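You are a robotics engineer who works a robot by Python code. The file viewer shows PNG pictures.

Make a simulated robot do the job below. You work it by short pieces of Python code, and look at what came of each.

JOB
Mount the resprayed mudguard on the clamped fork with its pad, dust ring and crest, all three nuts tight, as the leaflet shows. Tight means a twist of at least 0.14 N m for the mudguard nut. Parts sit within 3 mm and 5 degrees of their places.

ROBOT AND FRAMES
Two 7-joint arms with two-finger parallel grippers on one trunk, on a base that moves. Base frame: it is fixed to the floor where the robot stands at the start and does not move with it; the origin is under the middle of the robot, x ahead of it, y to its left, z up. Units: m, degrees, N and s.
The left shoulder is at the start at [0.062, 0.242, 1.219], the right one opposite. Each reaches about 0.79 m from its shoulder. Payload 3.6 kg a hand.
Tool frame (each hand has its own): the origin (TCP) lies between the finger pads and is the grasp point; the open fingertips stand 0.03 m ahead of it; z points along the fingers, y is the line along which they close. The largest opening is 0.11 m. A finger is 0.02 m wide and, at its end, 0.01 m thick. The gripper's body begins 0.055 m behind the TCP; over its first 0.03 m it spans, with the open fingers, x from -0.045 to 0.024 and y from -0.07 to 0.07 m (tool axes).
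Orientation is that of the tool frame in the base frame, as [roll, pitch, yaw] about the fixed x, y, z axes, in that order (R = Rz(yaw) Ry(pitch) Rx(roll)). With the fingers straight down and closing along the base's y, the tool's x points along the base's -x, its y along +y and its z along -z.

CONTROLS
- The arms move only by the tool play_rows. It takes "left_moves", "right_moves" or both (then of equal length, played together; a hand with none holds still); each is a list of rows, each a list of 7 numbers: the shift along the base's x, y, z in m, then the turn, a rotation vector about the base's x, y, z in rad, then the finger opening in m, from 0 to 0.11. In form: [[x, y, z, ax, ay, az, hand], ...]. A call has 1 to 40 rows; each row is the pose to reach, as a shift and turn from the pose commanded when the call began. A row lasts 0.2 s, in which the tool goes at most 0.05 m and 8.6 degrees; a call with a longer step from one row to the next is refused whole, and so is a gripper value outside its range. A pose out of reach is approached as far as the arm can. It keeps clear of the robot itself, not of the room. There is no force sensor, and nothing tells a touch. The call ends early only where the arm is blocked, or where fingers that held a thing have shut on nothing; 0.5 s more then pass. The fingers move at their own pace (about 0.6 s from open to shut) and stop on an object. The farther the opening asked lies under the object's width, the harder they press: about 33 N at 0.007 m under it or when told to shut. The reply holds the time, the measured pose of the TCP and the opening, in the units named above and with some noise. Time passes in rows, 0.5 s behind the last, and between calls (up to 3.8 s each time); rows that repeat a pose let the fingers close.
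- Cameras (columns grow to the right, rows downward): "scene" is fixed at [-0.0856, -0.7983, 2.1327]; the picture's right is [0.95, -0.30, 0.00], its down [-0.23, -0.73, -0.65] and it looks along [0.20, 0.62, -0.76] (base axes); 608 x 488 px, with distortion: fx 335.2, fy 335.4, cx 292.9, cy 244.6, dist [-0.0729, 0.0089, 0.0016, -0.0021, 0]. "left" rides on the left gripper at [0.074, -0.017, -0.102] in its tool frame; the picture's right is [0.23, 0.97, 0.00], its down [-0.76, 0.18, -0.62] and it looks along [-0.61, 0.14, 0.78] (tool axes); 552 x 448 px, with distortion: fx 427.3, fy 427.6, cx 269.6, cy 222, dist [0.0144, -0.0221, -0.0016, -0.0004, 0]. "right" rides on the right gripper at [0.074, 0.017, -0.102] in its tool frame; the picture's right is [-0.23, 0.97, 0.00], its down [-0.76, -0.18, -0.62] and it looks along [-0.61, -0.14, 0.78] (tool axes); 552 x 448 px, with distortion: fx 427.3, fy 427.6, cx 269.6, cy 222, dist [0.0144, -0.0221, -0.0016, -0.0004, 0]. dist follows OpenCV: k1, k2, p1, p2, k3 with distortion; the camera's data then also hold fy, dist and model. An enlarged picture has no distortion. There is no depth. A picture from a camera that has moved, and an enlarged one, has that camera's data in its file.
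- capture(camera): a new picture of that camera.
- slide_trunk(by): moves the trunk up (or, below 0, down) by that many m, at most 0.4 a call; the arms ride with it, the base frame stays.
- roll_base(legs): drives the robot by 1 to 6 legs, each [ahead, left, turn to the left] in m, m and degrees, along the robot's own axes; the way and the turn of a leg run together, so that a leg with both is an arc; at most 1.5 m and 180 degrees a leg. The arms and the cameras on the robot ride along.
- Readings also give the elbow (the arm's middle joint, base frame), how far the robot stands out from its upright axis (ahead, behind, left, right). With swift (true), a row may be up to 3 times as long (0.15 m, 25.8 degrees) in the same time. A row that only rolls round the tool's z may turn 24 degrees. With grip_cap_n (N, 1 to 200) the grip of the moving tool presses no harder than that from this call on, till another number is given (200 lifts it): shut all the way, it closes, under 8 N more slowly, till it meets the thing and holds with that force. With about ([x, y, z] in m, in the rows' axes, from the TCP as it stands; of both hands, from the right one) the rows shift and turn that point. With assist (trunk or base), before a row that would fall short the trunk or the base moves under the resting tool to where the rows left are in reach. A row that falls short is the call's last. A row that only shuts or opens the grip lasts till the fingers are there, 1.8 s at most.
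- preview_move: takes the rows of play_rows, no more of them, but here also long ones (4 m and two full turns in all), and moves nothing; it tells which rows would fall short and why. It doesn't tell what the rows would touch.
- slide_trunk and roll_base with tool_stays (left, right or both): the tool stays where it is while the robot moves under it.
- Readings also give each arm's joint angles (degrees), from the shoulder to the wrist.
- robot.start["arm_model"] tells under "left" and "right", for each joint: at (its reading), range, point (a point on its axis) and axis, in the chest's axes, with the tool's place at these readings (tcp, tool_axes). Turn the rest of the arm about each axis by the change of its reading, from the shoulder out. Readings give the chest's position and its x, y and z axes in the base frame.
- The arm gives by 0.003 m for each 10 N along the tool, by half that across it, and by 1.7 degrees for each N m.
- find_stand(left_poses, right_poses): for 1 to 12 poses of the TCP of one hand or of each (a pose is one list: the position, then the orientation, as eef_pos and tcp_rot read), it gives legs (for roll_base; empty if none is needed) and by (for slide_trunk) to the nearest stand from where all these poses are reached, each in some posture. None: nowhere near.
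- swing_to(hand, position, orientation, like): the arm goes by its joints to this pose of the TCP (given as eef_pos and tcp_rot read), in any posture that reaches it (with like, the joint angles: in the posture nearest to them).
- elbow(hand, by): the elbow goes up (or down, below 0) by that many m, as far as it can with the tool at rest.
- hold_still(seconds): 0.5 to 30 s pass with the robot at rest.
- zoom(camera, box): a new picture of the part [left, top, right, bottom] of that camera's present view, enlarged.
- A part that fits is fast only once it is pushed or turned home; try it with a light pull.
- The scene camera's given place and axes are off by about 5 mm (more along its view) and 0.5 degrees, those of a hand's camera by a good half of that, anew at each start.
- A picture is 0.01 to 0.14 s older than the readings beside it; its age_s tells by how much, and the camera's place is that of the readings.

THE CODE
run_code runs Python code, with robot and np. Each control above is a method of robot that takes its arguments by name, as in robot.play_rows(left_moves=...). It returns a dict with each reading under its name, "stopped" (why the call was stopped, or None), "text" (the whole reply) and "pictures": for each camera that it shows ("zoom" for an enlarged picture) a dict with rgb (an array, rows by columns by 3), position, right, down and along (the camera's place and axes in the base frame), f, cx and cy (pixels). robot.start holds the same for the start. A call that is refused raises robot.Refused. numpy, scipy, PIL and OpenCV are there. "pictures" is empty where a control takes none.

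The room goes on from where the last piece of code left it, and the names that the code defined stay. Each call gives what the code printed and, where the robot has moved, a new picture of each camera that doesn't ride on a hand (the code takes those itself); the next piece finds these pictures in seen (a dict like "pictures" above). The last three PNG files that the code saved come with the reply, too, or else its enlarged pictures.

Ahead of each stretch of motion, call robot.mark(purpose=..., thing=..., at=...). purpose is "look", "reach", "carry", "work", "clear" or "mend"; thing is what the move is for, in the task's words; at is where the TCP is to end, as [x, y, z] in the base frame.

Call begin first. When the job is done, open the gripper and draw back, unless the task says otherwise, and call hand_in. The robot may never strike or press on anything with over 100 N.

Request:
begin()

```text
The code runs in /workdir/runs/start0.
time: 0.0
left_eef_pos: [0.4114, -0.0127, 1.1977]
left_tcp_rot: [-180.0, -0.1, 180.0]
left_width: 0.1099
left_joint angles: [130.3, 9.4, -99.4, 90.8, -90.2, 105.0, -135.4]
left_elbow: [0.3268, 0.2635, 1.3892]
right_eef_pos: [0.3574, -0.4441, 1.2365]
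right_tcp_rot: [180.0, 0.0, 179.9]
right_width: 0.1098
right_joint angles: [13.2, 130.1, 0.4, 104.7, 163.9, -105.5, 44.8]
right_elbow: [0.0666, -0.4817, 1.4197]
trunk travel left (down, up): [-0.334, 0.429]
robot x, y, heading: [0.0008, 0.0005, 0.2]
stands out: [0.471, 0.27, 0.323, 0.552]
chest position: [0.0424, -0.0005, 1.2195]
chest axes: [[0.9929, 0.0, -0.1188], [0.0, 1.0, 0.0002], [0.1188, -0.0002, 0.9929]]
at 0 s; pictures: scene
```

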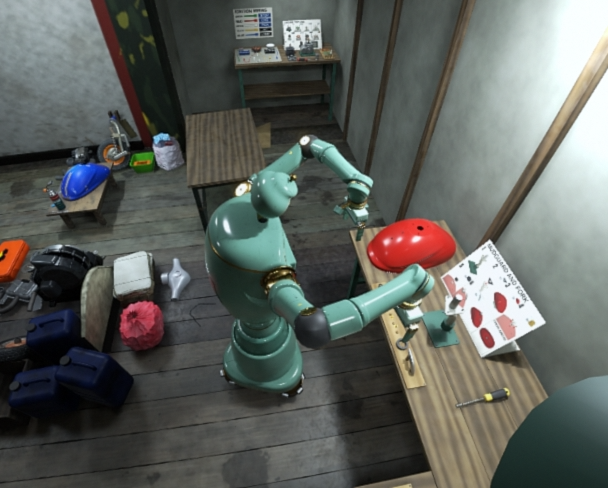

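```python
from PIL import Image
import cv2, json
def save(p, name):
    Image.fromarray(p['rgb']).save(name)
print(robot.start.keys())
print(robot.start['arm_model'])
z=robot.zoom(camera='scene', box=[430,230,560,370]); print(z['text']); save(z['pictures']['zoom'],'z1.png')
z=robot.zoom(camera='scene', box=[340,200,540,420]); save(z['pictures']['zoom'],'z2.png')
print({k:v for k,v in z['pictures']['zoom'].items() if k!='rgb'}, z['pictures']['zoom']['rgb'].shape)
```

```text
dict_keys(['stopped', 'text', 'time', 'left_eef_pos', 'left_tcp_rot', 'left_width', 'left_joint angles', 'left_elbow', 'right_eef_pos', 'right_tcp_rot', 'right_width', 'right_joint angles', 'right_elbow', 'trunk travel left (down, up)', 'robot x, y, heading', 'stands out', 'chest position', 'chest axes', 'pictures', 'arm_model'])
{'left': {'at': [130.26, 9.38, -99.4, 90.81, -90.21, 105.05, -135.39], 'range': [[-66.0, 170.0], [-23.0, 147.0], [-147.0, 147.0], [2.0, 144.0], [-164.0, 164.0], [-164.0, 164.0], [-172.0, 172.0]], 'point': [[0.0195, 0.1739, 0.0002], [0.0195, 0.2419, 0.0002], [0.0899, 0.2572, 0.0599], [0.2609, 0.2644, 0.1986], [0.303, 0.1789, 0.2145], [0.3456, -0.0122, 0.2087], [0.3522, -0.0122, 0.1541]], 'axis': [[0.0, -1.0, 0.0002], [-0.6466, 0.0002, 0.7628], [-0.7526, -0.163, -0.638], [0.6177, 0.1609, -0.7698], [-0.2175, 0.9756, 0.0294], [0.5437, 0.6167, 0.5693], [-0.1198, 0.0002, 0.9928]], 'slides': [False, False, False, False, False, False, False], 'tcp': [0.3684, -0.0122, 0.0201], 'tool_axes': [[-0.9928, -0.0002, -0.1198], [-0.0002, 1.0, -0.0002], [0.1198, -0.0002, -0.9928]]}, 'right': {'at': [13.25, 130.15, 0.44, 104.68, 163.86, -105.54, 44.81], 'range': [[-66.0, 170.0], [-23.0, 147.0], [-147.0, 147.0], [2.0, 144.0], [-164.0, 164.0], [-164.0, 164.0], [-172.0, 172.0]], 'point': [[0.0194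, -0.1734, 0.0002], [0.0194, -0.2415, 0.0003], [0.0056, -0.313, 0.059], [0.0016, -0.4798, 0.203], [0.0947, -0.483, 0.2287], [0.2862, -0.4441, 0.2421], [0.2928, -0.4442, 0.1875]], 'axis': [[0.0, -1.0, 0.0002], [-0.9733, 0.0, -0.2296], [-0.148, -0.7642, 0.6277], [-0.1829, 0.6449, 0.7421], [0.9777, 0.1985, 0.0684], [0.666, -0.6148, -0.4225], [0.1201, -0.0011, -0.9928]], 'slides': [False, False, False, False, False, False, False], 'tcp': [0.309, -0.4443, 0.0535], 'tool_axes': [[-0.9928, -0.0001, -0.1201], [0.0, 1.0, -0.0011], [0.1201, -0.0011, -0.9928]]}}
3.28 times; it has an f, cx and cy of its own
{'position': array([-0.0856, -0.7983,  2.1327]), 'right': array([ 0.9534, -0.3018,  0.    ]), 'down': array([-0.2303, -0.7273, -0.6466]), 'along': array([ 0.1951,  0.6164, -0.7629]), 'f': 698.7, 'cx': -20.6, 'cy': 98.0, 'age_s': 0.09} (486, 608, 3)
at 0 s; pictures: z1.png, z2.png
```

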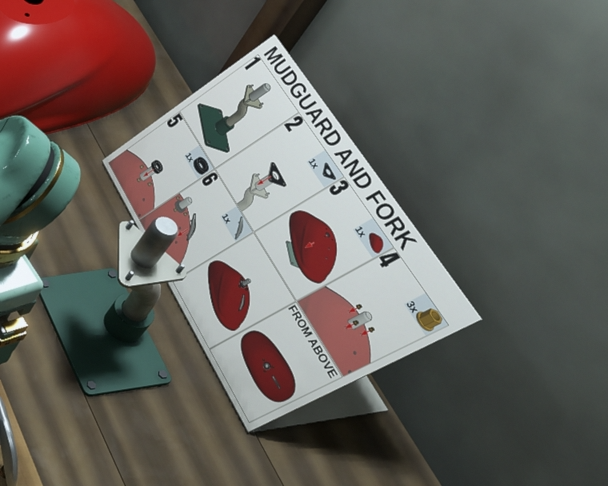

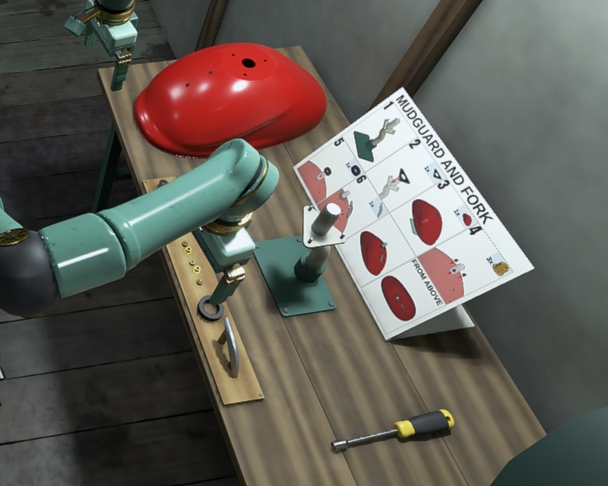

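```python
L0=robot.capture(camera='left')['pictures']['left']; save(L0,'l.png')
R0=robot.capture(camera='right')['pictures']['right']; save(R0,'r.png')
print({k:v for k,v in L0.items() if k!='rgb'})
```

```text
{'position': array([ 0.3387, -0.0311,  1.2991]), 'right': array([-2.273e-01,  9.738e-01, -4.000e-04]), 'down': array([0.761 , 0.1778, 0.6239]), 'along': array([ 0.6076,  0.1415, -0.7816]), 'f': 427.3, 'cx': 269.6, 'cy': 222.0, 'fy': 427.6, 'dist': array([ 0.0144, -0.0221, -0.0016, -0.0004,  0.    ]), 'model': 'radial', 'age_s': 0.042}
at 0 s; pictures: l.png, r.png
```

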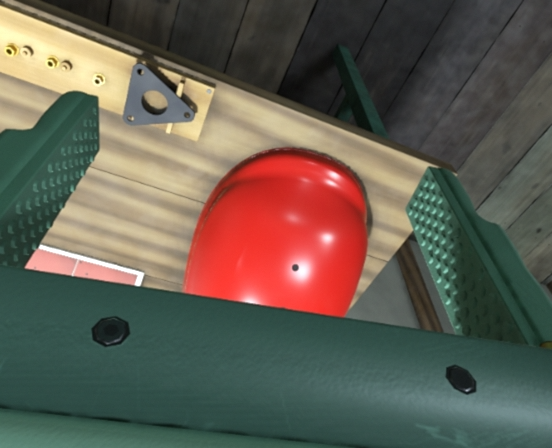

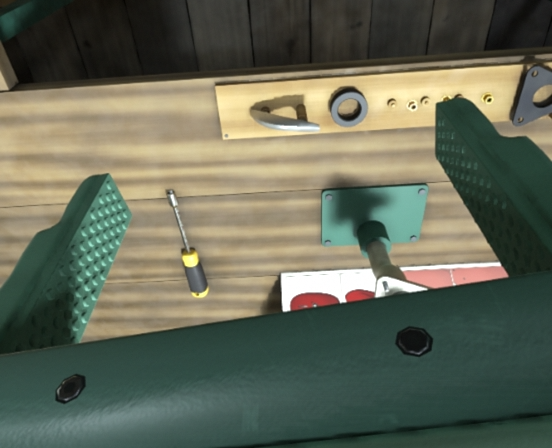

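```python
def zoom(cam, box, name=None):
    z=robot.zoom(camera=cam, box=box)
    p=z['pictures']['zoom']
    if name: save(p,name)
    return p
# leaflet mosaic, rectified
boxes=[[440,232,520,296],[476,262,556,326],[455,296,535,360],[430,258,510,322]]
zs=[zoom('scene',b) for b in boxes]
for z in zs: print(z['f'],z['cx'],z['cy'],z['rgb'].shape)
z1=zoom('scene',[430,230,560,370]); print(z1['f'],z1['cx'],z1['cy'])
def Kof(p): return np.array([[p['f'],0,p['cx']],[0,p.get('fy',p['f']),p['cy']],[0,0,1.]])
src=np.float32([[274,35],[482,320],[249,431],[103,163]])
W,H=1600,1130
Hm=cv2.getPerspectiveTransform(src,np.float32([[0,0],[W,0],[W,H],[0,H]]))
acc=np.zeros((H,W,3));wt=np.zeros((H,W,1))
for z in zs:
    M=Hm@Kof(z1)@np.linalg.inv(Kof(z))
    acc+=cv2.warpPerspective(z['rgb'].astype(np.float32),M,(W,H),flags=cv2.INTER_CUBIC)
    wt+=cv2.warpPerspective(np.ones(z['rgb'].shape[:2],np.float32),M,(W,H),flags=cv2.INTER_CUBIC)[...,None]
im=np.clip(acc/np.maximum(wt,1e-3),0,255).astype(np.uint8)
Image.fromarray(im).save('leaf.png')
```

```text
2347.9 -1048.3 103.9 (486, 608, 3)
2255.2 -1264.1 -103.5 (486, 608, 3)
2278.9 -1126.7 -345.8 (486, 608, 3)
2350.5 -975.7 -85.0 (486, 608, 3)
1097.8 -390.2 51.6
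at 0 s; pictures: leaf.png
```

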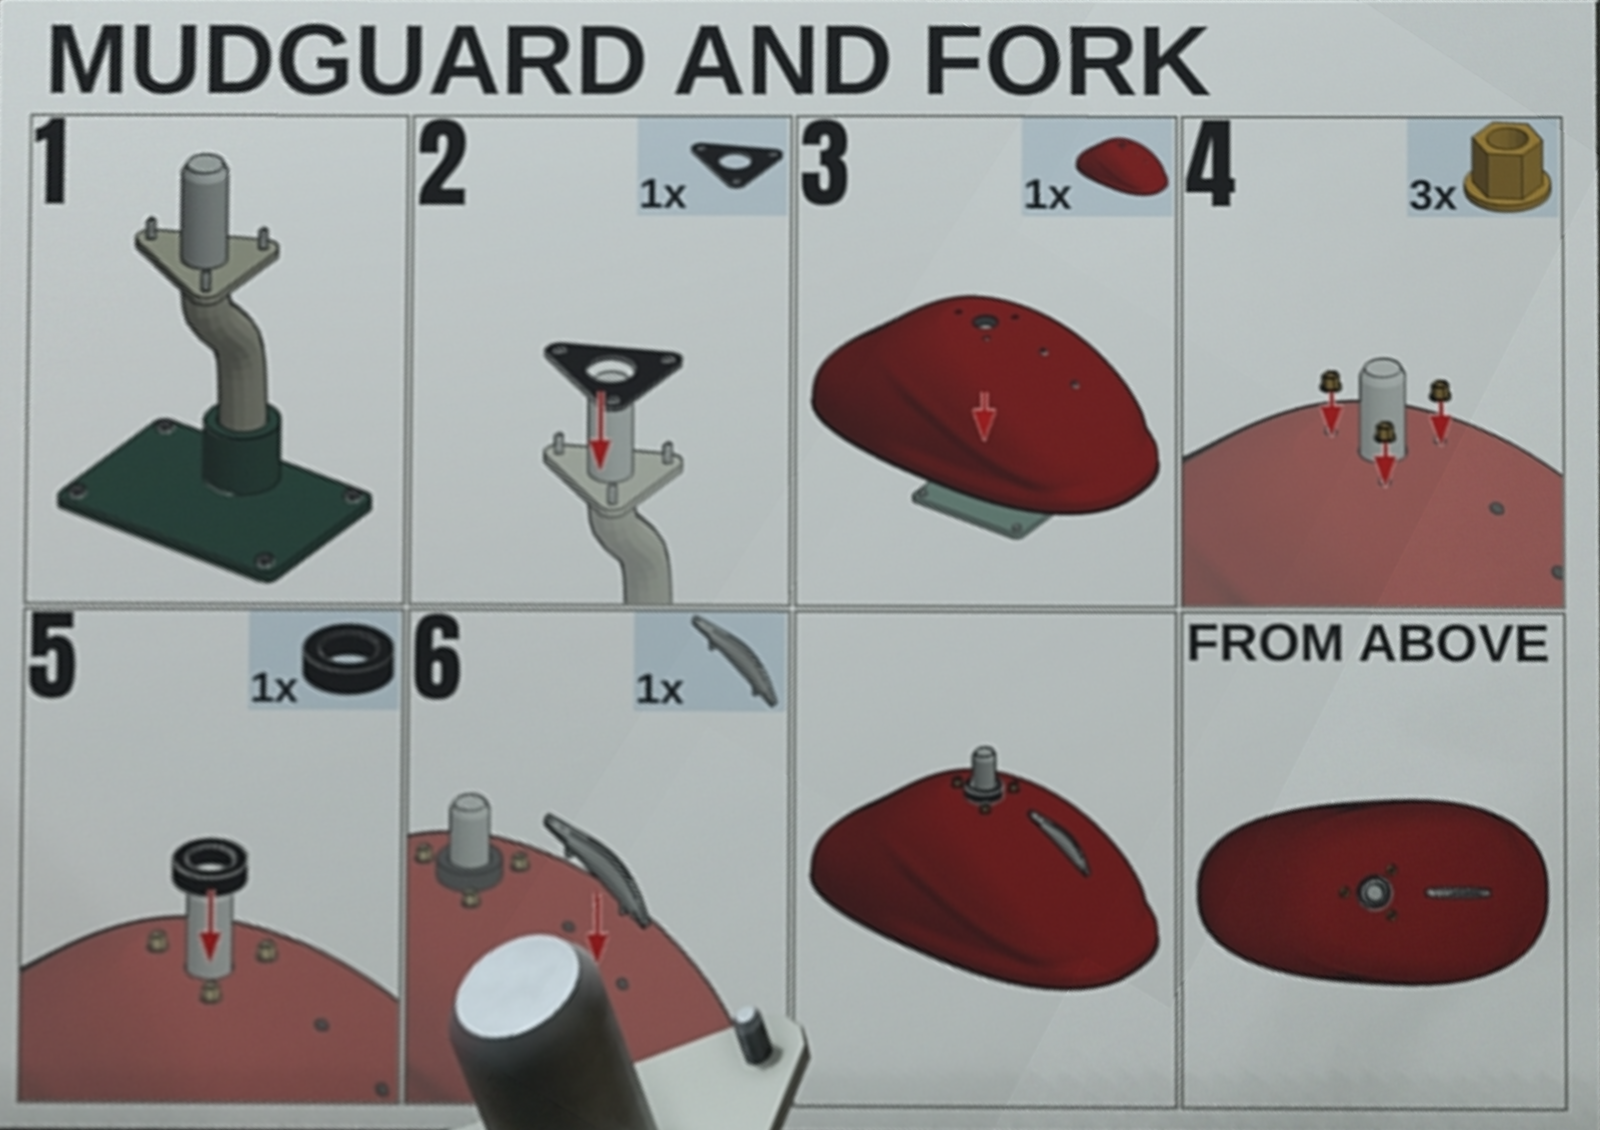

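```python
Sf=zoom('scene',[415,285,485,355],'a.png')
Sm=zoom('scene',[360,205,465,285],'b.png')
Sp=zoom('scene',[375,300,440,390],'c.png')
```

```text
at 0 s; pictures: a.png, b.png, c.png
```

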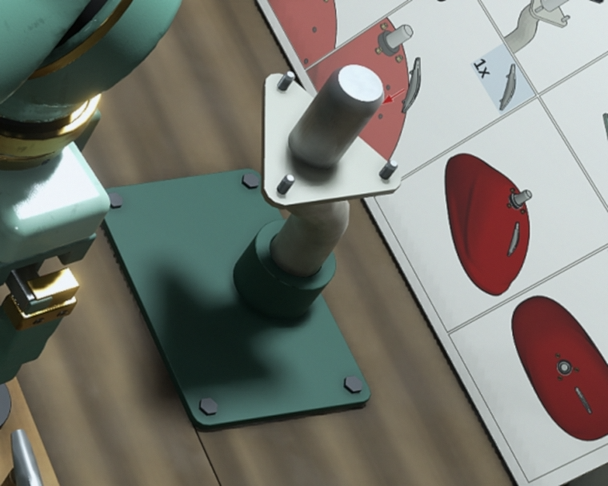

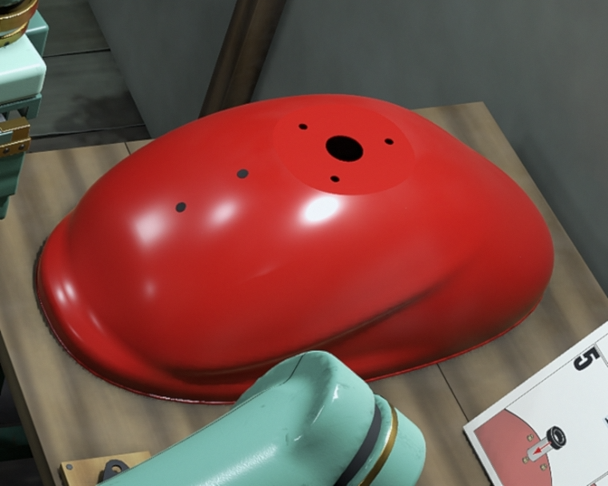

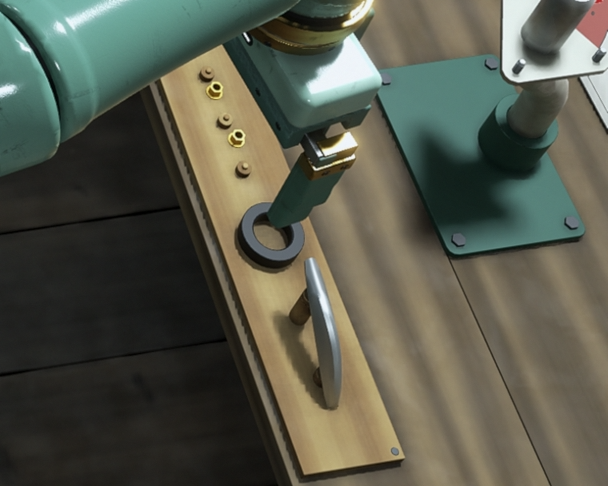

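```python
Rc=zoom('right',[240,70,380,150],'a.png')
Rn=zoom('right',[380,70,510,130],'b.png')
Rf=zoom('right',[310,175,460,305],'c.png')
```

```text
at 0 s; pictures: a.png, b.png, c.png
```

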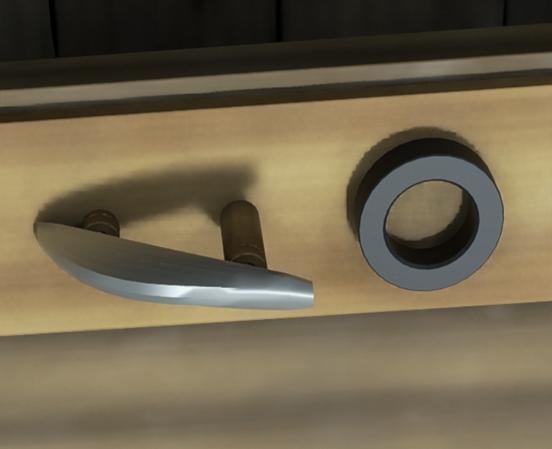

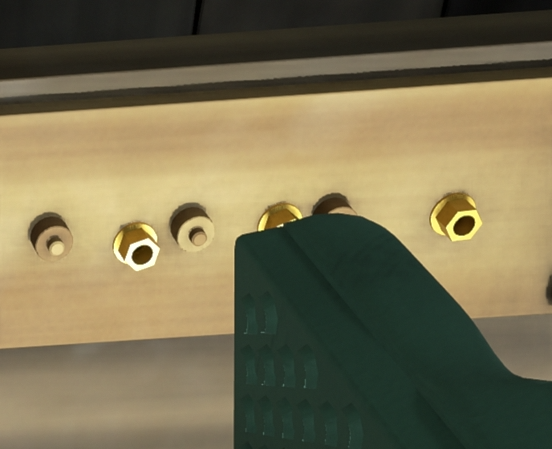

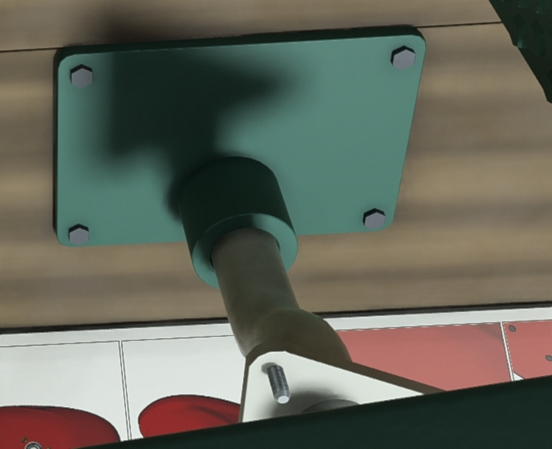

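```python
Lp=zoom('left',[110,50,220,145],'a.png')
Ln=zoom('left',[0,20,115,110],'b.png')
Rd=zoom('right',[130,180,250,305],'c.png')
```

```text
at 0 s; pictures: a.png, b.png, c.png
```

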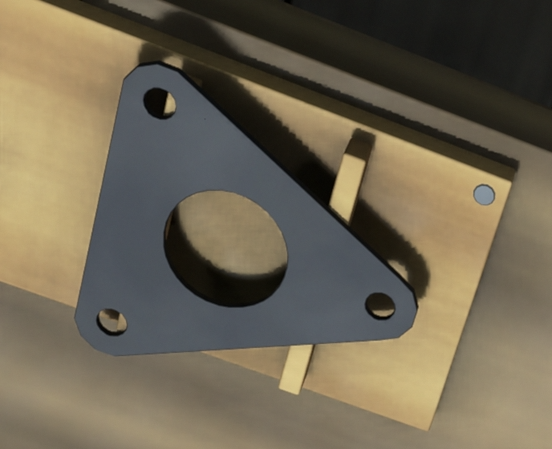

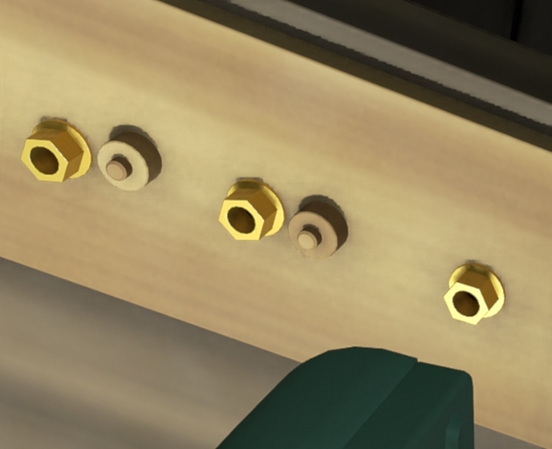

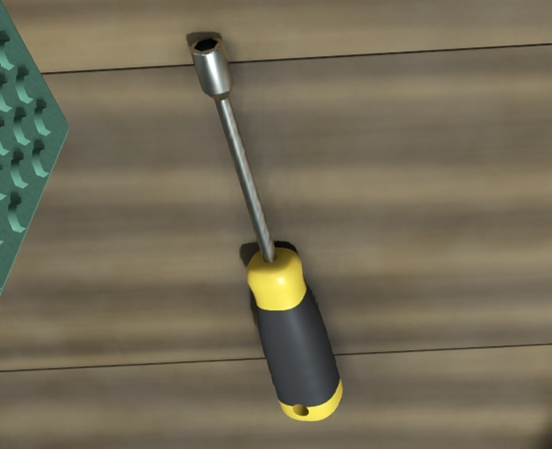

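```python
from scipy.spatial.transform import Rotation as Rot
from scipy.optimize import least_squares
np.set_printoptions(precision=4,suppress=True,linewidth=150)
def Rc_(p):
    R=np.stack([p['right'],p['down'],p['along']],1).astype(float)
    U,_,Vt=np.linalg.svd(R); return U@Vt
def ray(p,uv):
    K=Kof(p); d=p.get('dist',None)
    if d is not None:
        xy=cv2.undistortPoints(np.array([[uv]],float),K,np.array(d,float))[0,0]
    else: xy=[(uv[0]-K[0,2])/K[0,0],(uv[1]-K[1,2])/K[1,1]]
    v=Rc_(p)@np.array([xy[0],xy[1],1.]); return np.array(p['position'],float), v/np.linalg.norm(v)
def proj(p,X):
    X=np.atleast_2d(X).astype(float); Y=(X-p['position'])@Rc_(p)
    d=p.get('dist',None)
    return cv2.projectPoints(Y,np.zeros(3),np.zeros(3),Kof(p),np.zeros(5) if d is None else np.array(d,float))[0][:,0]
def onz(p,uv,z):
    o,v=ray(p,uv); return o+v*(z-o[2])/v[2]
def tri(*obs):
    A=np.zeros((3,3));b=np.zeros(3);rs=[]
    for p,uv in obs:
        o,v=ray(p,uv);M=np.eye(3)-np.outer(v,v);A+=M;b+=M@o;rs.append((o,M))
    X=np.linalg.solve(A,b); return X,np.array([np.linalg.norm(M@(X-o)) for o,M in rs])
print('bolt',tri((Sf,(208,406)),(Rf,(81,77))))
print('bolt',tri((Sf,(353,383)),(Rf,(78,236))))
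print('bolt',tri((Sf,(250,180)),(Rf,(374,219))))
print('bolt',tri((Sf,(114,200)),(Rf,(403,58))))
print('stud top',tri((Sf,(289,179)),(Rf,(283,397))))
print('stud base',tri((Sf,(282,191)),(Rf,(273,368))))
print('ring',tri((Sp,(272,232)),(Rc,(431,222))))
print('nut1',tri((Sp,(237,136)),(Rn,(142,254)),(Ln,(45,160))))
print('nut2',tri((Sp,(216,88)),(Ln,(241,219))))
print('nut3',tri((Rn,(464,225)),(Ln,(466,304))))
print('post',tri((Sp,(226,120)),(Rn,(198,239)),(Ln,(116,170))))
print('crest tip',tri((Sp,(311,260)),(Rc,(313,294))))
print('crest tip2',tri((Sp,(331,408)),(Rc,(36,228))))
Sd=zoom('scene',[450,375,520,425],'a.png')
Lm=zoom('left',[170,130,390,320],'b.png')
Rp=zoom('right',[470,55,552,135],'c.png')
```

```text
bolt (array([ 0.6785, -0.4281,  0.7887]), array([0.003, 0.003]))
bolt (array([ 0.7722, -0.4434,  0.7915]), array([0.0024, 0.0024]))
bolt (array([ 0.7869, -0.3031,  0.8004]), array([0.0017, 0.0017]))
bolt (array([ 0.6896, -0.2902,  0.8056]), array([0.0023, 0.0023]))
stud top (array([ 0.6841, -0.3801,  0.9906]), array([0.0014, 0.0014]))
stud base (array([ 0.6855, -0.3803,  0.9757]), array([0.0012, 0.0012]))
ring (array([ 0.5388, -0.3787,  0.7904]), array([0.0036, 0.0036]))
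nut1 (array([ 0.5593, -0.2921,  0.7823]), array([0.0055, 0.0035, 0.002 ]))
nut2 (array([ 0.5623, -0.2466,  0.7814]), array([0.0033, 0.0033]))
nut3 (array([ 0.575 , -0.1924,  0.7839]), array([0.0007, 0.0007]))
post (array([ 0.5579, -0.2754,  0.7823]), array([0.0057, 0.0038, 0.002 ]))
crest tip (array([ 0.5325, -0.423 ,  0.839 ]), array([0.0027, 0.0027]))
crest tip2 (array([ 0.5166, -0.5131,  0.7761]), array([0.003, 0.003]))
at 0 s; pictures: a.png, b.png, c.png
```

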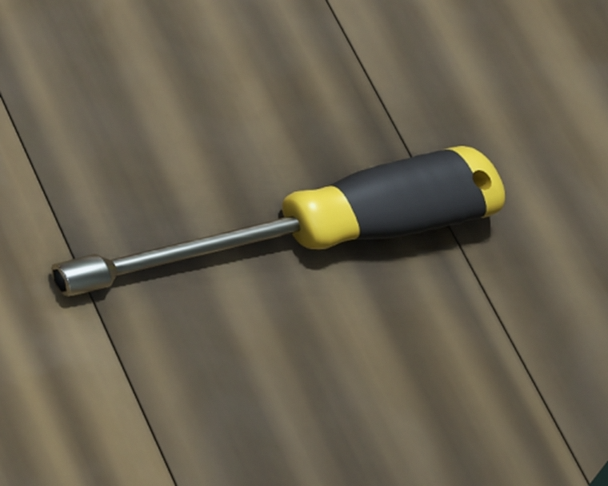

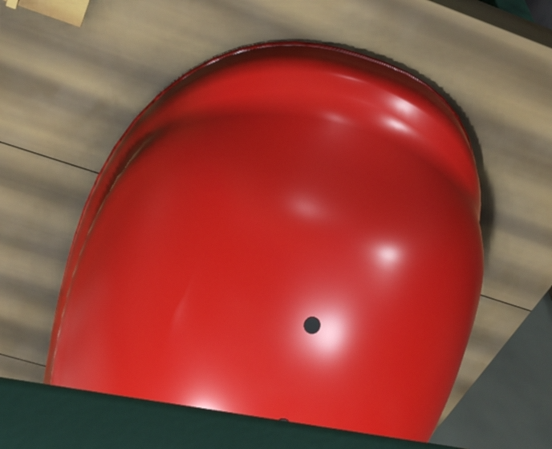

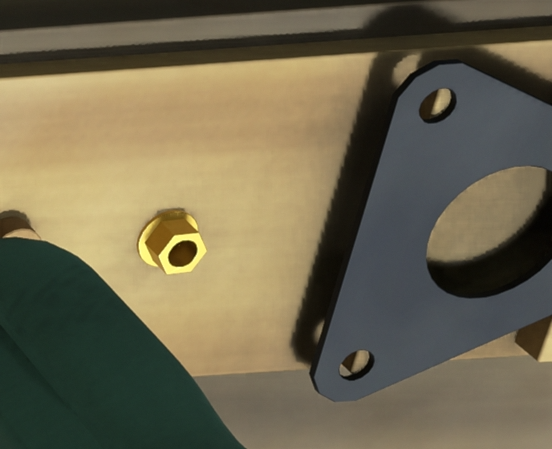

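```python
Sb=zoom('scene',[355,265,415,315],'a.png')
Rb=zoom('right',[200,70,330,150],'b.png')
St=zoom('scene',[335,190,608,488],'c.png')
for i in range(4):
    p=robot.capture(camera='right'); print(p['text'], {k:v for k,v in p['pictures']['right'].items() if k in('position','right','along')}, [k for k in p])
```

```text
taken {'position': array([ 0.2824, -0.4282,  1.3393]), 'right': array([ 0.2278,  0.9737, -0.0006]), 'along': array([ 0.6063, -0.1424, -0.7823])} ['stopped', 'text', 'taken', 'pictures']
taken {'position': array([ 0.2824, -0.4282,  1.3393]), 'right': array([ 0.2278,  0.9737, -0.0006]), 'along': array([ 0.6063, -0.1424, -0.7823])} ['stopped', 'text', 'taken', 'pictures']
taken {'position': array([ 0.2824, -0.4282,  1.3393]), 'right': array([ 0.2278,  0.9737, -0.0006]), 'along': array([ 0.6063, -0.1424, -0.7823])} ['stopped', 'text', 'taken', 'pictures']
taken {'position': array([ 0.2824, -0.4282,  1.3393]), 'right': array([ 0.2278,  0.9737, -0.0006]), 'along': array([ 0.6063, -0.1424, -0.7823])} ['stopped', 'text', 'taken', 'pictures']
at 0 s; pictures: a.png, b.png, c.png
```

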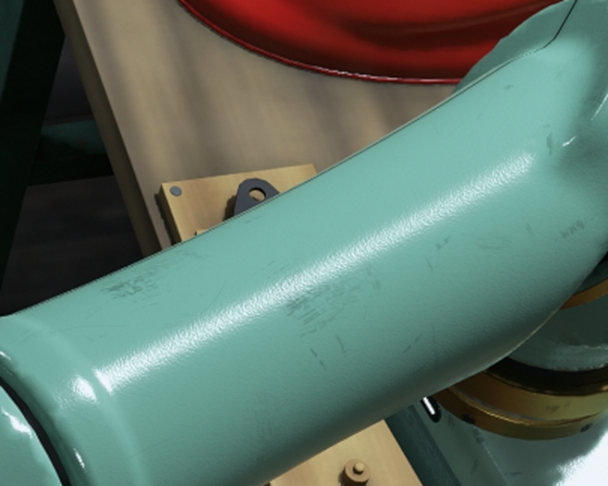

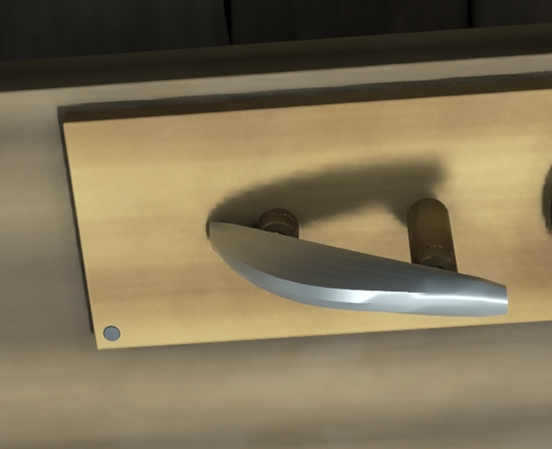

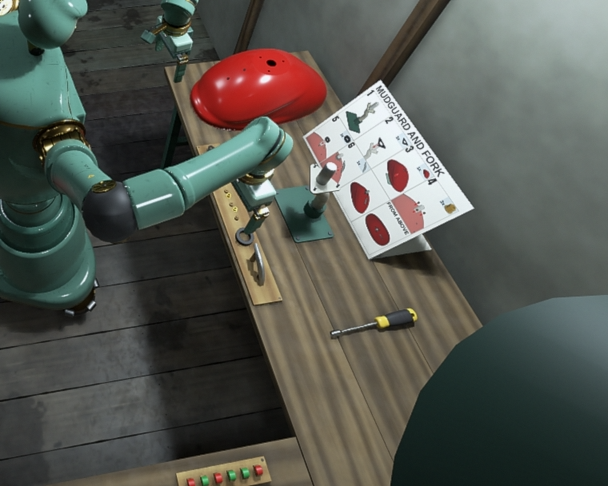

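```python
for p in [Sf,Sm,Sp,Sd,Sb,St,z1]: p['cam']='scene'
for p in [Rc,Rn,Rf,Rd,Rp,Rb,R0]: p['cam']='right'
for p in [Lp,Ln,Lm,L0]: p['cam']='left'
def zoom(cam, box, name=None):
    p=robot.zoom(camera=cam, box=[float(b) for b in box])['pictures']['zoom']; p['cam']=cam
    if name: save(p,name)
    return p
def cap(cam,name=None):
    p=robot.capture(camera=cam)['pictures'][cam]; p['cam']=cam
    if name: save(p,name)
    return p
CORR={c:np.zeros(6) for c in ['scene','left','right']}
def pose_of(p,corr=None):
    c=(corr or CORR)[p['cam']]
    if 'R' not in p: p['R']=Rc_(p)
    R=p['R']; return np.array(p['position'])+R@c[:3], R@Rot.from_rotvec(c[3:]).as_matrix()
def nrm(p,uv):
    K=Kof(p); d=p.get('dist',None)
    if d is not None: return cv2.undistortPoints(np.array([[uv]],float),K,np.array(d,float))[0,0]
    return np.array([(uv[0]-K[0,2])/K[0,0],(uv[1]-K[1,2])/K[1,1]])
def ray(p,uv):
    o,R=pose_of(p); v=R@np.r_[nrm(p,uv),1.]; return o,v/np.linalg.norm(v)
def proj(p,X):
    o,R=pose_of(p); Y=(np.atleast_2d(X).astype(float)-o)@R; d=p.get('dist',None)
    return cv2.projectPoints(Y,np.zeros(3),np.zeros(3),Kof(p),np.zeros(5) if d is None else np.array(d,float))[0][:,0]
OBS={}
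def ob(name,*a): OBS.setdefault(name,[]).extend(a)
ob('b1',(Sf,(208,405)),(Rf,(81,77.5)))
ob('b2',(Sf,(353,383)),(Rf,(78,236)))
ob('b3',(Sf,(250,180)),(Rf,(374,219)))
ob('b4',(Sf,(114,200)),(Rf,(403,58)))
ob('sA',(Sf,(289,179)),(Rf,(283,397)))
ob('ring',(Sp,(272,231)),(Rc,(431,222)))
ob('n1',(Sp,(237,136)),(Rn,(142,254)),(Ln,(45,160)))
ob('n2',(Sp,(216,88)),(Ln,(241,219)))
ob('n3',(Rp,(182.5,254.5)),(Ln,(466,304)))
ob('p1',(Sp,(245,167)),(Rn,(57,248)))
ob('p2',(Sp,(226,119)),(Rn,(199,239)),(Ln,(116,170)))
ob('p3',(Sb,(358,466)),(Ln,(307,240)))
ob('sc1',(Sp,(394.5,451.5)),(Rb,(111.5,333)))
ob('sc2',(Sb,(176,191)),(Lp,(484,194.5)))
ob('bc1',(Sp,(303,473)),(Rb,(64,122)))
ob('bc2',(Sp,(404,458)),(Rb,(98,349)))
ob('bc3',(Sb,(162,183)),(Lp,(512,183)))
ob('bc4',(Sb,(312,164)),(Lp,(428,431)))
ob('ph1',(Lp,(159.5,103)),(Rp,(437.5,106)))
ob('ph2',(Lp,(111.5,321.5)),(Rp,(357,365)))
ob('ph3',(Lp,(380,306)),(Sb,(258,193)))
ob('mh1',(Lm,(311.5,325)),(Sm,(180.5,207)))
ob('dh',(Sd,(482,180)),(Rd,(300.5,410)))
ob('ds',(Sd,(59,281)),(Rd,(206,45)))
GROUPS=[['b1','b2','b3','b4'],['n1','n2','n3'],['p1','p2','p3'],['sc1','sc2','bc1','bc2','bc3','bc4'],['ph1','ph2','ph3']]
PT={}
def BA(verbose=True,extra=None):
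    names=[n for n in OBS if len(OBS[n])>=2 or any(n in g for g in GROUPS)]
    cams=['scene','left','right']
    X0=[PT[n] if n in PT else tri(*OBS[n])[0] for n in names]
    x0=np.r_[np.concatenate([CORR[c] for c in cams]),np.ravel(X0)]
    pre=[(i,p,nrm(p,uv)) for i,n in enumerate(names) for p,uv in OBS[n]]
    for i,p,xy in pre:
        if 'R' not in p: p['R']=Rc_(p)
    def f(x,split=False):
        corr={c:x[6*i:6*i+6] for i,c in enumerate(cams)}; X=x[18:].reshape(-1,3); r=[]
        Rm={c:Rot.from_rotvec(corr[c][3:]).as_matrix() for c in cams}
        for i,p,xy in pre:
            Y=((X[i]-p['position'])@p['R']-corr[p['cam']][:3])@Rm[p['cam']]
            sig=np.hypot(0.8/p['f'],0.0002 if p['cam']=='scene' else np.hypot(0.0005,0.0001/Y[2]))
            r.extend((Y[:2]/Y[2]-xy)/sig)
        if split: return np.array(r).reshape(-1,2)
        r.extend(corr['scene'][:3]/np.array([.004,.004,.008])); r.extend(corr['scene'][3:]/0.007)
        for c in cams[1:]:
            r.extend(corr[c][:3]/np.array([.0025,.0025,.004])); r.extend(corr[c][3:]/0.004)
        for g in GROUPS:
            z=np.array([X[names.index(n),2] for n in g if n in names]); r.extend((z-z.mean())/0.0003)
        if extra: r.extend(extra(dict(zip(names,X)),corr))
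        return np.array(r)
    s=least_squares(f,x0,loss='soft_l1',f_scale=2,x_scale=0.001)
    for i,c in enumerate(cams): CORR[c]=s.x[6*i:6*i+6].copy()
    sd=np.sqrt(np.diag(np.linalg.inv(s.jac.T@s.jac)))
    r=f(s.x,True)
    for i,n in enumerate(names):
        PT[n]=s.x[18+3*i:21+3*i].copy()
        if verbose is True or (verbose and n in verbose): print(n,PT[n],'sd',(sd[18+3*i:21+3*i]*1000).round(1),'res',[round(float(np.linalg.norm(r[k])),1) for k,q in enumerate(pre) if q[0]==i])
    for i,c in enumerate(cams): print(c,(CORR[c]*1000).round(1),(sd[6*i:6*i+6]*1000).round(1))
    print('cost',s.cost,len(s.fun)-len(s.x))
BA()
```

```text
b1 [ 0.6895 -0.4262  0.7772] sd [4.3 2.7 5.6] res [0.4, 0.4]
b2 [ 0.7865 -0.4417  0.7772] sd [4.9 2.8 5.6] res [0.3, 0.3]
b3 [ 0.809  -0.2958  0.7772] sd [5.  2.7 5.6] res [0.3, 0.4]
b4 [ 0.7121 -0.2808  0.7772] sd [4.4 2.5 5.6] res [0.5, 0.4]
sA [ 0.6999 -0.3764  0.9767] sd [4.4 2.3 4.5] res [0.3, 0.2]
ring [ 0.5415 -0.3784  0.7909] sd [3.9 2.4 6.4] res [0.6, 0.3]
n1 [ 0.5607 -0.2925  0.7844] sd [3.5 2.4 5.1] res [1.4, 0.3, 0.3]
n2 [ 0.5649 -0.2471  0.7844] sd [3.5 2.4 5.1] res [0.4, 0.1]
n3 [ 0.5744 -0.1928  0.7844] sd [3.5 2.4 5. ] res [0.3, 0.3]
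p1 [ 0.5517 -0.3195  0.7861] sd [3.4 2.3 5.1] res [1.4, 0.6]
p2 [ 0.5588 -0.2752  0.786 ] sd [3.4 2.4 5. ] res [2.1, 0.5, 0.4]
p3 [ 0.5657 -0.2305  0.7863] sd [3.5 2.4 5. ] res [0.8, 0.5]
sc1 [ 0.549  -0.5554  0.7746] sd [3.5 3.  5.2] res [0.1, 0.1]
sc2 [ 0.5593 -0.0588  0.7746] sd [3.5 2.7 5.2] res [0.1, 0.1]
bc1 [ 0.475  -0.5487  0.7747] sd [3.2 2.9 5.2] res [0.8, 0.5]
bc2 [ 0.5536 -0.5617  0.7746] sd [3.6 3.1 5.2] res [0.6, 0.3]
bc3 [ 0.5546 -0.0521  0.7746] sd [3.5 2.7 5.2] res [0.4, 0.3]
bc4 [ 0.6327 -0.0648  0.7746] sd [3.9 2.8 5.2] res [0.4, 0.2]
ph1 [ 0.5479 -0.1411  0.7897] sd [3.4 2.5 5. ] res [0.4, 0.5]
ph2 [ 0.6108 -0.151   0.7898] sd [3.7 2.5 5. ] res [0.1, 0.2]
ph3 [ 0.5901 -0.0808  0.7898] sd [3.6 2.6 5. ] res [0.5, 0.9]
mh1 [0.7165 0.0904 0.9004] sd [4.8 3.5 5. ] res [0.0, 0.1]
dh [ 0.8405 -0.6985  0.7958] sd [5.2 3.9 5.4] res [0.2, 0.2]
ds [ 0.6261 -0.672   0.7722] sd [4.  3.6 5.3] res [0.2, 0.2]
scene [ 2.3 -0.5 -1.8  2.2  2.4  1.1] [3.6 3.4 6.7 2.4 2.6 3. ]
left [-0.   0.6 -1.  -0.3 -1.1  1.2] [2.3 2.2 3.1 3.5 3.5 2.8]
right [-0.1 -1.5  0.2 -0.9  0.6 -1.6] [2.1 2.1 2.9 3.1 2.9 2.6]
cost 8.325175372893177 47
at 0 s; pictures: none, as the robot has not moved
```

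```python
for n,uv in [('sA',(289,179)),('sB',(393,163)),('sC',(290.5,76))]: print(n,onz(Sf,uv,0.9767))
st=np.array([onz(Sf,uv,0.9767) for uv in [(289,179),(393,163),(290.5,76)]])
print(st.mean(0),[np.linalg.norm(st[i]-st[i-1]) for i in range(3)])
for z in [1.02,1.03,1.04,1.05]: print(z,onz(Sf,(359,83),z))
print('pad',[np.linalg.norm(PT[a]-PT[b]) for a,b in [('ph1','ph2'),('ph2','ph3'),('ph1','ph3')]], onz(Lp,(226,248),0.7898))
for z in [0.92,0.93,0.94,0.95]:
    h=np.array([onz(Sm,uv,z) for uv in [(303.5,126.5),(335,179),(389,141.5),(344,148.5)]])
    print(z,h.round(4).tolist(),[np.linalg.norm(h[i]-h[(i+1)%3]).round(4) for i in range(3)])
a=zoom('scene',[362,235,412,280],'a.png')
b=zoom('scene',[410,225,465,275],'b.png')
c=zoom('left',[230,135,385,250],'c.png')
```

```text
sA [ 0.7    -0.3762  0.9767]
sB [ 0.7643 -0.3857  0.9767]
sC [ 0.7424 -0.3167  0.9767]
[ 0.7356 -0.3596  0.9767] [np.float64(0.07309306294231178), np.float64(0.06504405182965477), np.float64(0.07237777162757095)]
1.02 [ 0.7465 -0.3509  1.02  ]
1.03 [ 0.7391 -0.3549  1.03  ]
1.04 [ 0.7316 -0.3589  1.04  ]
1.05 [ 0.7242 -0.363   1.05  ]
pad [np.float64(0.06368506538270816), np.float64(0.07313459199301939), np.float64(0.07354339353098296)] [ 0.5828 -0.1222  0.7898]
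0.92 [[0.8565, 0.1291, 0.92], [0.8491, 0.0644, 0.92], [0.9195, 0.0896, 0.92], [0.8765, 0.0942, 0.92]] [np.float64(0.0651), np.float64(0.0748), np.float64(0.0744)]
0.93 [[0.8487, 0.1215, 0.93], [0.8414, 0.0573, 0.93], [0.9113, 0.0822, 0.93], [0.8686, 0.0869, 0.93]] [np.float64(0.0646), np.float64(0.0742), np.float64(0.0738)]
0.94 [[0.841, 0.1138, 0.94], [0.8337, 0.0502, 0.94], [0.903, 0.0749, 0.94], [0.8607, 0.0795, 0.94]] [np.float64(0.0641), np.float64(0.0736), np.float64(0.0732)]
0.95 [[0.8333, 0.1062, 0.95], [0.826, 0.0431, 0.95], [0.8948, 0.0676, 0.95], [0.8528, 0.0721, 0.95]] [np.float64(0.0635), np.float64(0.073), np.float64(0.0726)]
at 0 s; pictures: a.png, b.png, c.png
```

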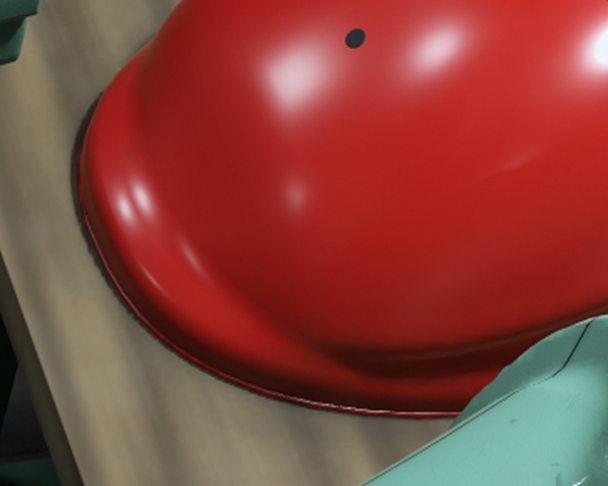

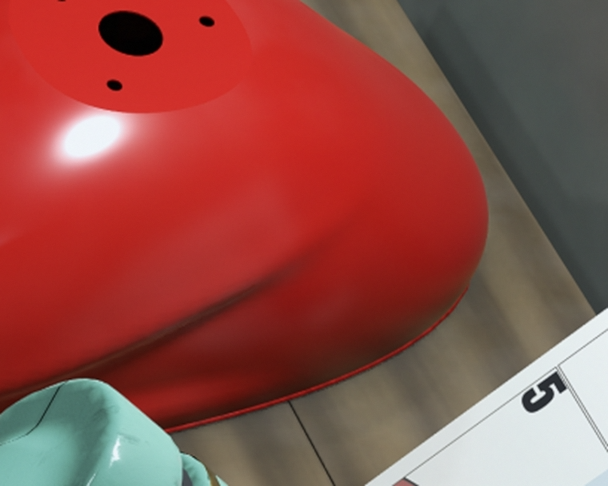

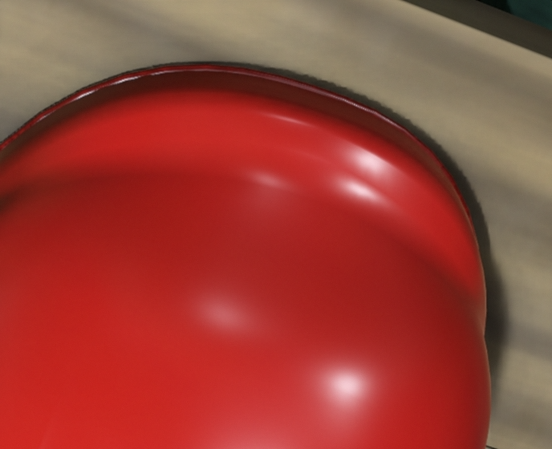

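```python
Sm1,Sm2,Lm2=a,b,c
ZT=0.766
def Rrpy(e): return Rot.from_euler('xyz',e,degrees=True).as_matrix()
ST=robot.start
def tcp(h,s=None):
    s=s or ST; return np.array(s[h+'_eef_pos']),Rrpy(s[h+'_tcp_rot'])
# finger profile in the tool frame
P,R=tcp('right')
for uv in [(108,174),(90,177),(80,188),(58,226),(38,232),(0,285),(437,102),(460,96),(478,108),(503,136),(527,137),(552,160)]:
    o,v=ray(R0,uv); o=R.T@(o-P); v=R.T@v; print(uv,o+v*(0.01-o[0])/v[0])
for uv in [(131,215),(436,157)]:
    o,v=ray(R0,uv); o=R.T@(o-P); v=R.T@v; print(uv,o+v*(-0.01-o[0])/v[0])
print('leaflet bottom',onz(z1,(249,431),ZT+.003),onz(z1,(103,163),ZT+.003),'rear foot',onz(z1,(386,410),ZT))
for z in [0.9,0.95,1.0]: print(z,onz(z1,(482,320),z),onz(z1,(274,35),z))
print('table corners',onz(St,(165,68),ZT),onz(St,(308,51),ZT),onz(St,(482,325),ZT),onz(St,(296,436),ZT))
rim=[onz(Sm1,uv,ZT+.002) for uv in [(84,135),(78,180),(85,225),(115,285),(160,338),(220,375),(290,399),(370,412),(455,415)]]+[onz(Sm2,uv,ZT+.002) for uv in [(180,428),(290,398),(380,366),(440,326),(468,290)]]+[onz(Lm,uv,ZT+.002) for uv in [(47,380),(65,275),(100,170),(150,105),(220,58),(300,42),(380,62),(440,97),(470,150)]]
rim=np.array(rim); print(rim)
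import matplotlib
```

```text
(108, 174) [ 0.01   -0.0579  0.0267]
(90, 177) [ 0.01   -0.065   0.0273]
(80, 188) [ 0.01   -0.0664  0.0208]
(58, 226) [ 0.01   -0.0658 -0.0001]
(38, 232) [ 0.01   -0.0721 -0.0013]
(0, 285) [ 0.01   -0.0731 -0.0231]
(437, 102) [0.01   0.0555 0.0293]
(460, 96) [0.01   0.0628 0.0301]
(478, 108) [0.01   0.0647 0.02  ]
(503, 136) [0.01   0.0646 0.0021]
(527, 137) [ 0.01    0.0694 -0.0006]
(552, 160) [ 0.01    0.0698 -0.0125]
(131, 215) [-0.01   -0.0588  0.0287]
(436, 157) [-0.01    0.0552  0.0285]
leaflet bottom [ 0.8492 -0.5371  0.769 ] [ 0.9114 -0.1275  0.769 ] rear foot [ 1.0368 -0.567   0.766 ]
0.9 [ 1.1229 -0.5334  0.9   ] [ 1.1948 -0.0695  0.9   ]
0.95 [ 1.0741 -0.5442  0.95  ] [ 1.143  -0.0991  0.95  ]
1.0 [ 1.0252 -0.555   1.    ] [ 1.0913 -0.1287  1.    ]
table corners [0.6036 0.3061 0.766 ] [1.1688 0.2204 0.766 ] [ 1.0143 -0.7705  0.766 ] [ 0.4221 -0.8285  0.766 ]
[[ 0.6425  0.1689  0.768 ]
 [ 0.6269  0.1436  0.768 ]
 [ 0.6177  0.1169  0.768 ]
 [ 0.6152  0.0791  0.768 ]
 [ 0.6214  0.0439  0.768 ]
 [ 0.6385  0.0158  0.768 ]
 [ 0.6633 -0.0067  0.768 ]
 [ 0.6953 -0.0247  0.768 ]
 [ 0.7322 -0.0382  0.768 ]
 [ 0.8665 -0.0535  0.768 ]
 [ 0.9333 -0.054   0.768 ]
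 [ 0.9918 -0.0501  0.768 ]
 [ 1.039  -0.0365  0.768 ]
 [ 1.0687 -0.0197  0.768 ]
 [ 0.9452 -0.0528  0.768 ]
 [ 0.8333 -0.0516  0.768 ]
 [ 0.7367 -0.0399  0.768 ]
 [ 0.6804 -0.0165  0.768 ]
 [ 0.6382  0.0189  0.768 ]
 [ 0.617   0.0627  0.768 ]
 [ 0.6192  0.1129  0.768 ]
 [ 0.6343  0.1563  0.768 ]
 [ 0.6675  0.1884  0.768 ]]
Traceback (most recent call last):
  File "code11", line 19, in <module>
    import matplotlib
ModuleNotFoundError: No module named 'matplotlib'
at 0 s; pictures: none, as the robot has not moved
```

```python
Gl=zoom('scene',[328,190,384,245],'a.png')
Gr=zoom('scene',[385,295,440,350],'b.png')
def plan(pic,z,x0,x1,y0,y1,res=0.001):
    xs=np.arange(x1,x0,-res); ys=np.arange(y1,y0,-res)
    X,Y=np.meshgrid(xs,ys,indexing='ij'); P=np.stack([X.ravel(),Y.ravel(),np.full(X.size,z)],1)
    o,R=pose_of(pic); C=(P-o)@R
    if pic.get('dist') is not None: uv=proj(pic,P)
    else: uv=np.stack([C[:,0]/C[:,2]*pic['f']+pic['cx'],C[:,1]/C[:,2]*pic['f']+pic['cy']],1)
    uv=uv.reshape(*X.shape,2).astype(np.float32)
    return cv2.remap(pic['rgb'],uv[...,0],uv[...,1],cv2.INTER_CUBIC)
Image.fromarray(im[740:1020,790:1570]).resize((1560,560),Image.LANCZOS).save('c.png')
```

```text
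at 0 s; pictures: a.png, b.png, c.png
```

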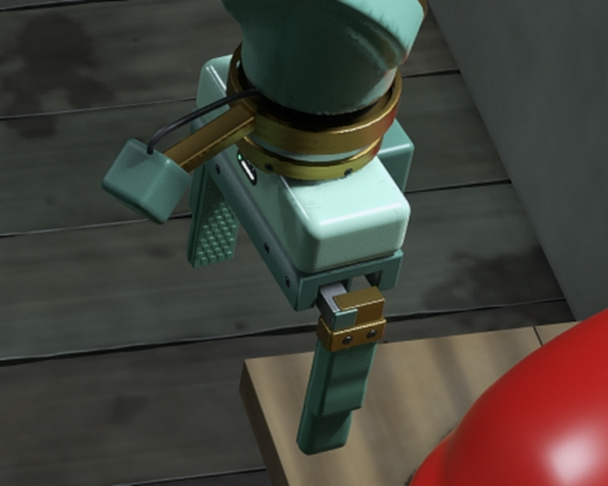

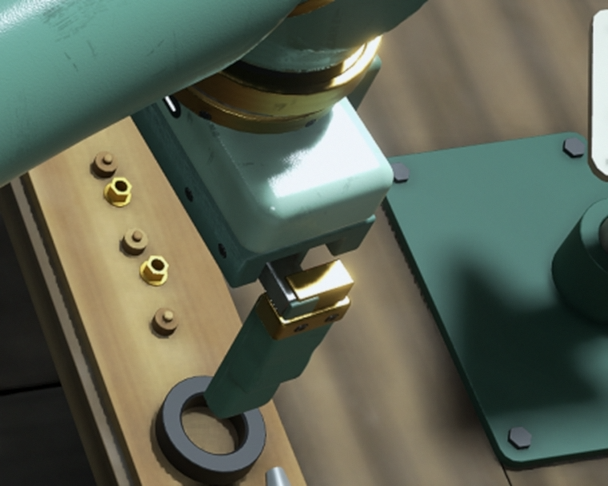

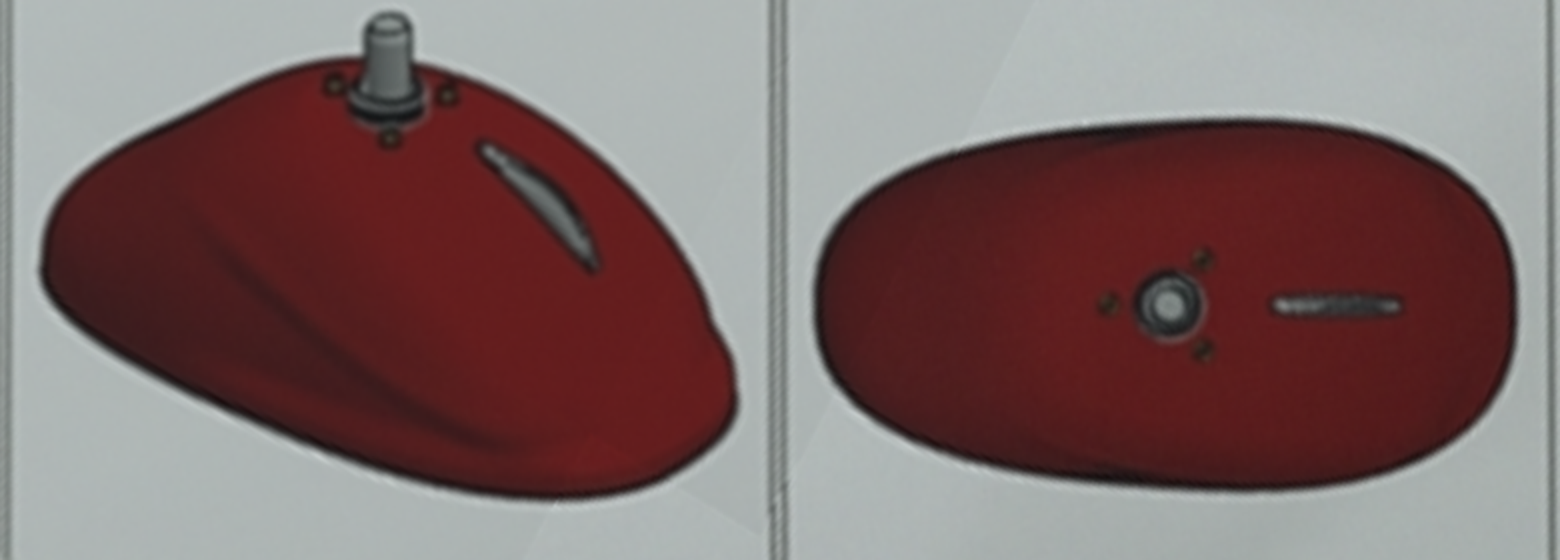

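```python
Sw=zoom('scene',[310,110,480,300],'a.png')
Sr=zoom('scene',[190,160,420,410],'b.png')
Ll=zoom('left',[300,30,460,180],'c.png')
ang=np.arctan2(*(PT['bc3']-PT['bc1'])[[0,1]]); print(np.degrees(ang))
U=np.array([np.cos(ang),-np.sin(ang),0]); V=np.array([np.sin(ang),np.cos(ang),0]); Z=np.array([0,0,1.]); B=np.stack([U,V,Z],1)
b0,b1=onz(z1,(249,431),ZT+.002),onz(z1,(103,163),ZT+.002); print(b0@B,b1@B)
for z in [0.98,1.0,1.02,1.04,1.06]: print(z,onz(z1,(482,320),z)@B,onz(z1,(274,35),z)@B)
```

```text
9.112670982533196
[ 0.9241 -0.3955  0.768 ] [0.9207 0.019  0.768 ]
0.98 [ 1.1188 -0.3783  0.98  ] [1.1164 0.0608 0.98  ]
1.0 [ 1.1002 -0.3856  1.    ] [1.0979 0.0458 1.    ]
1.02 [ 1.0815 -0.393   1.02  ] [1.0793 0.0308 1.02  ]
1.04 [ 1.0629 -0.4004  1.04  ] [1.0607 0.0159 1.04  ]
1.06 [ 1.0443 -0.4077  1.06  ] [1.0421 0.0009 1.06  ]
at 0 s; pictures: a.png, b.png, c.png
```

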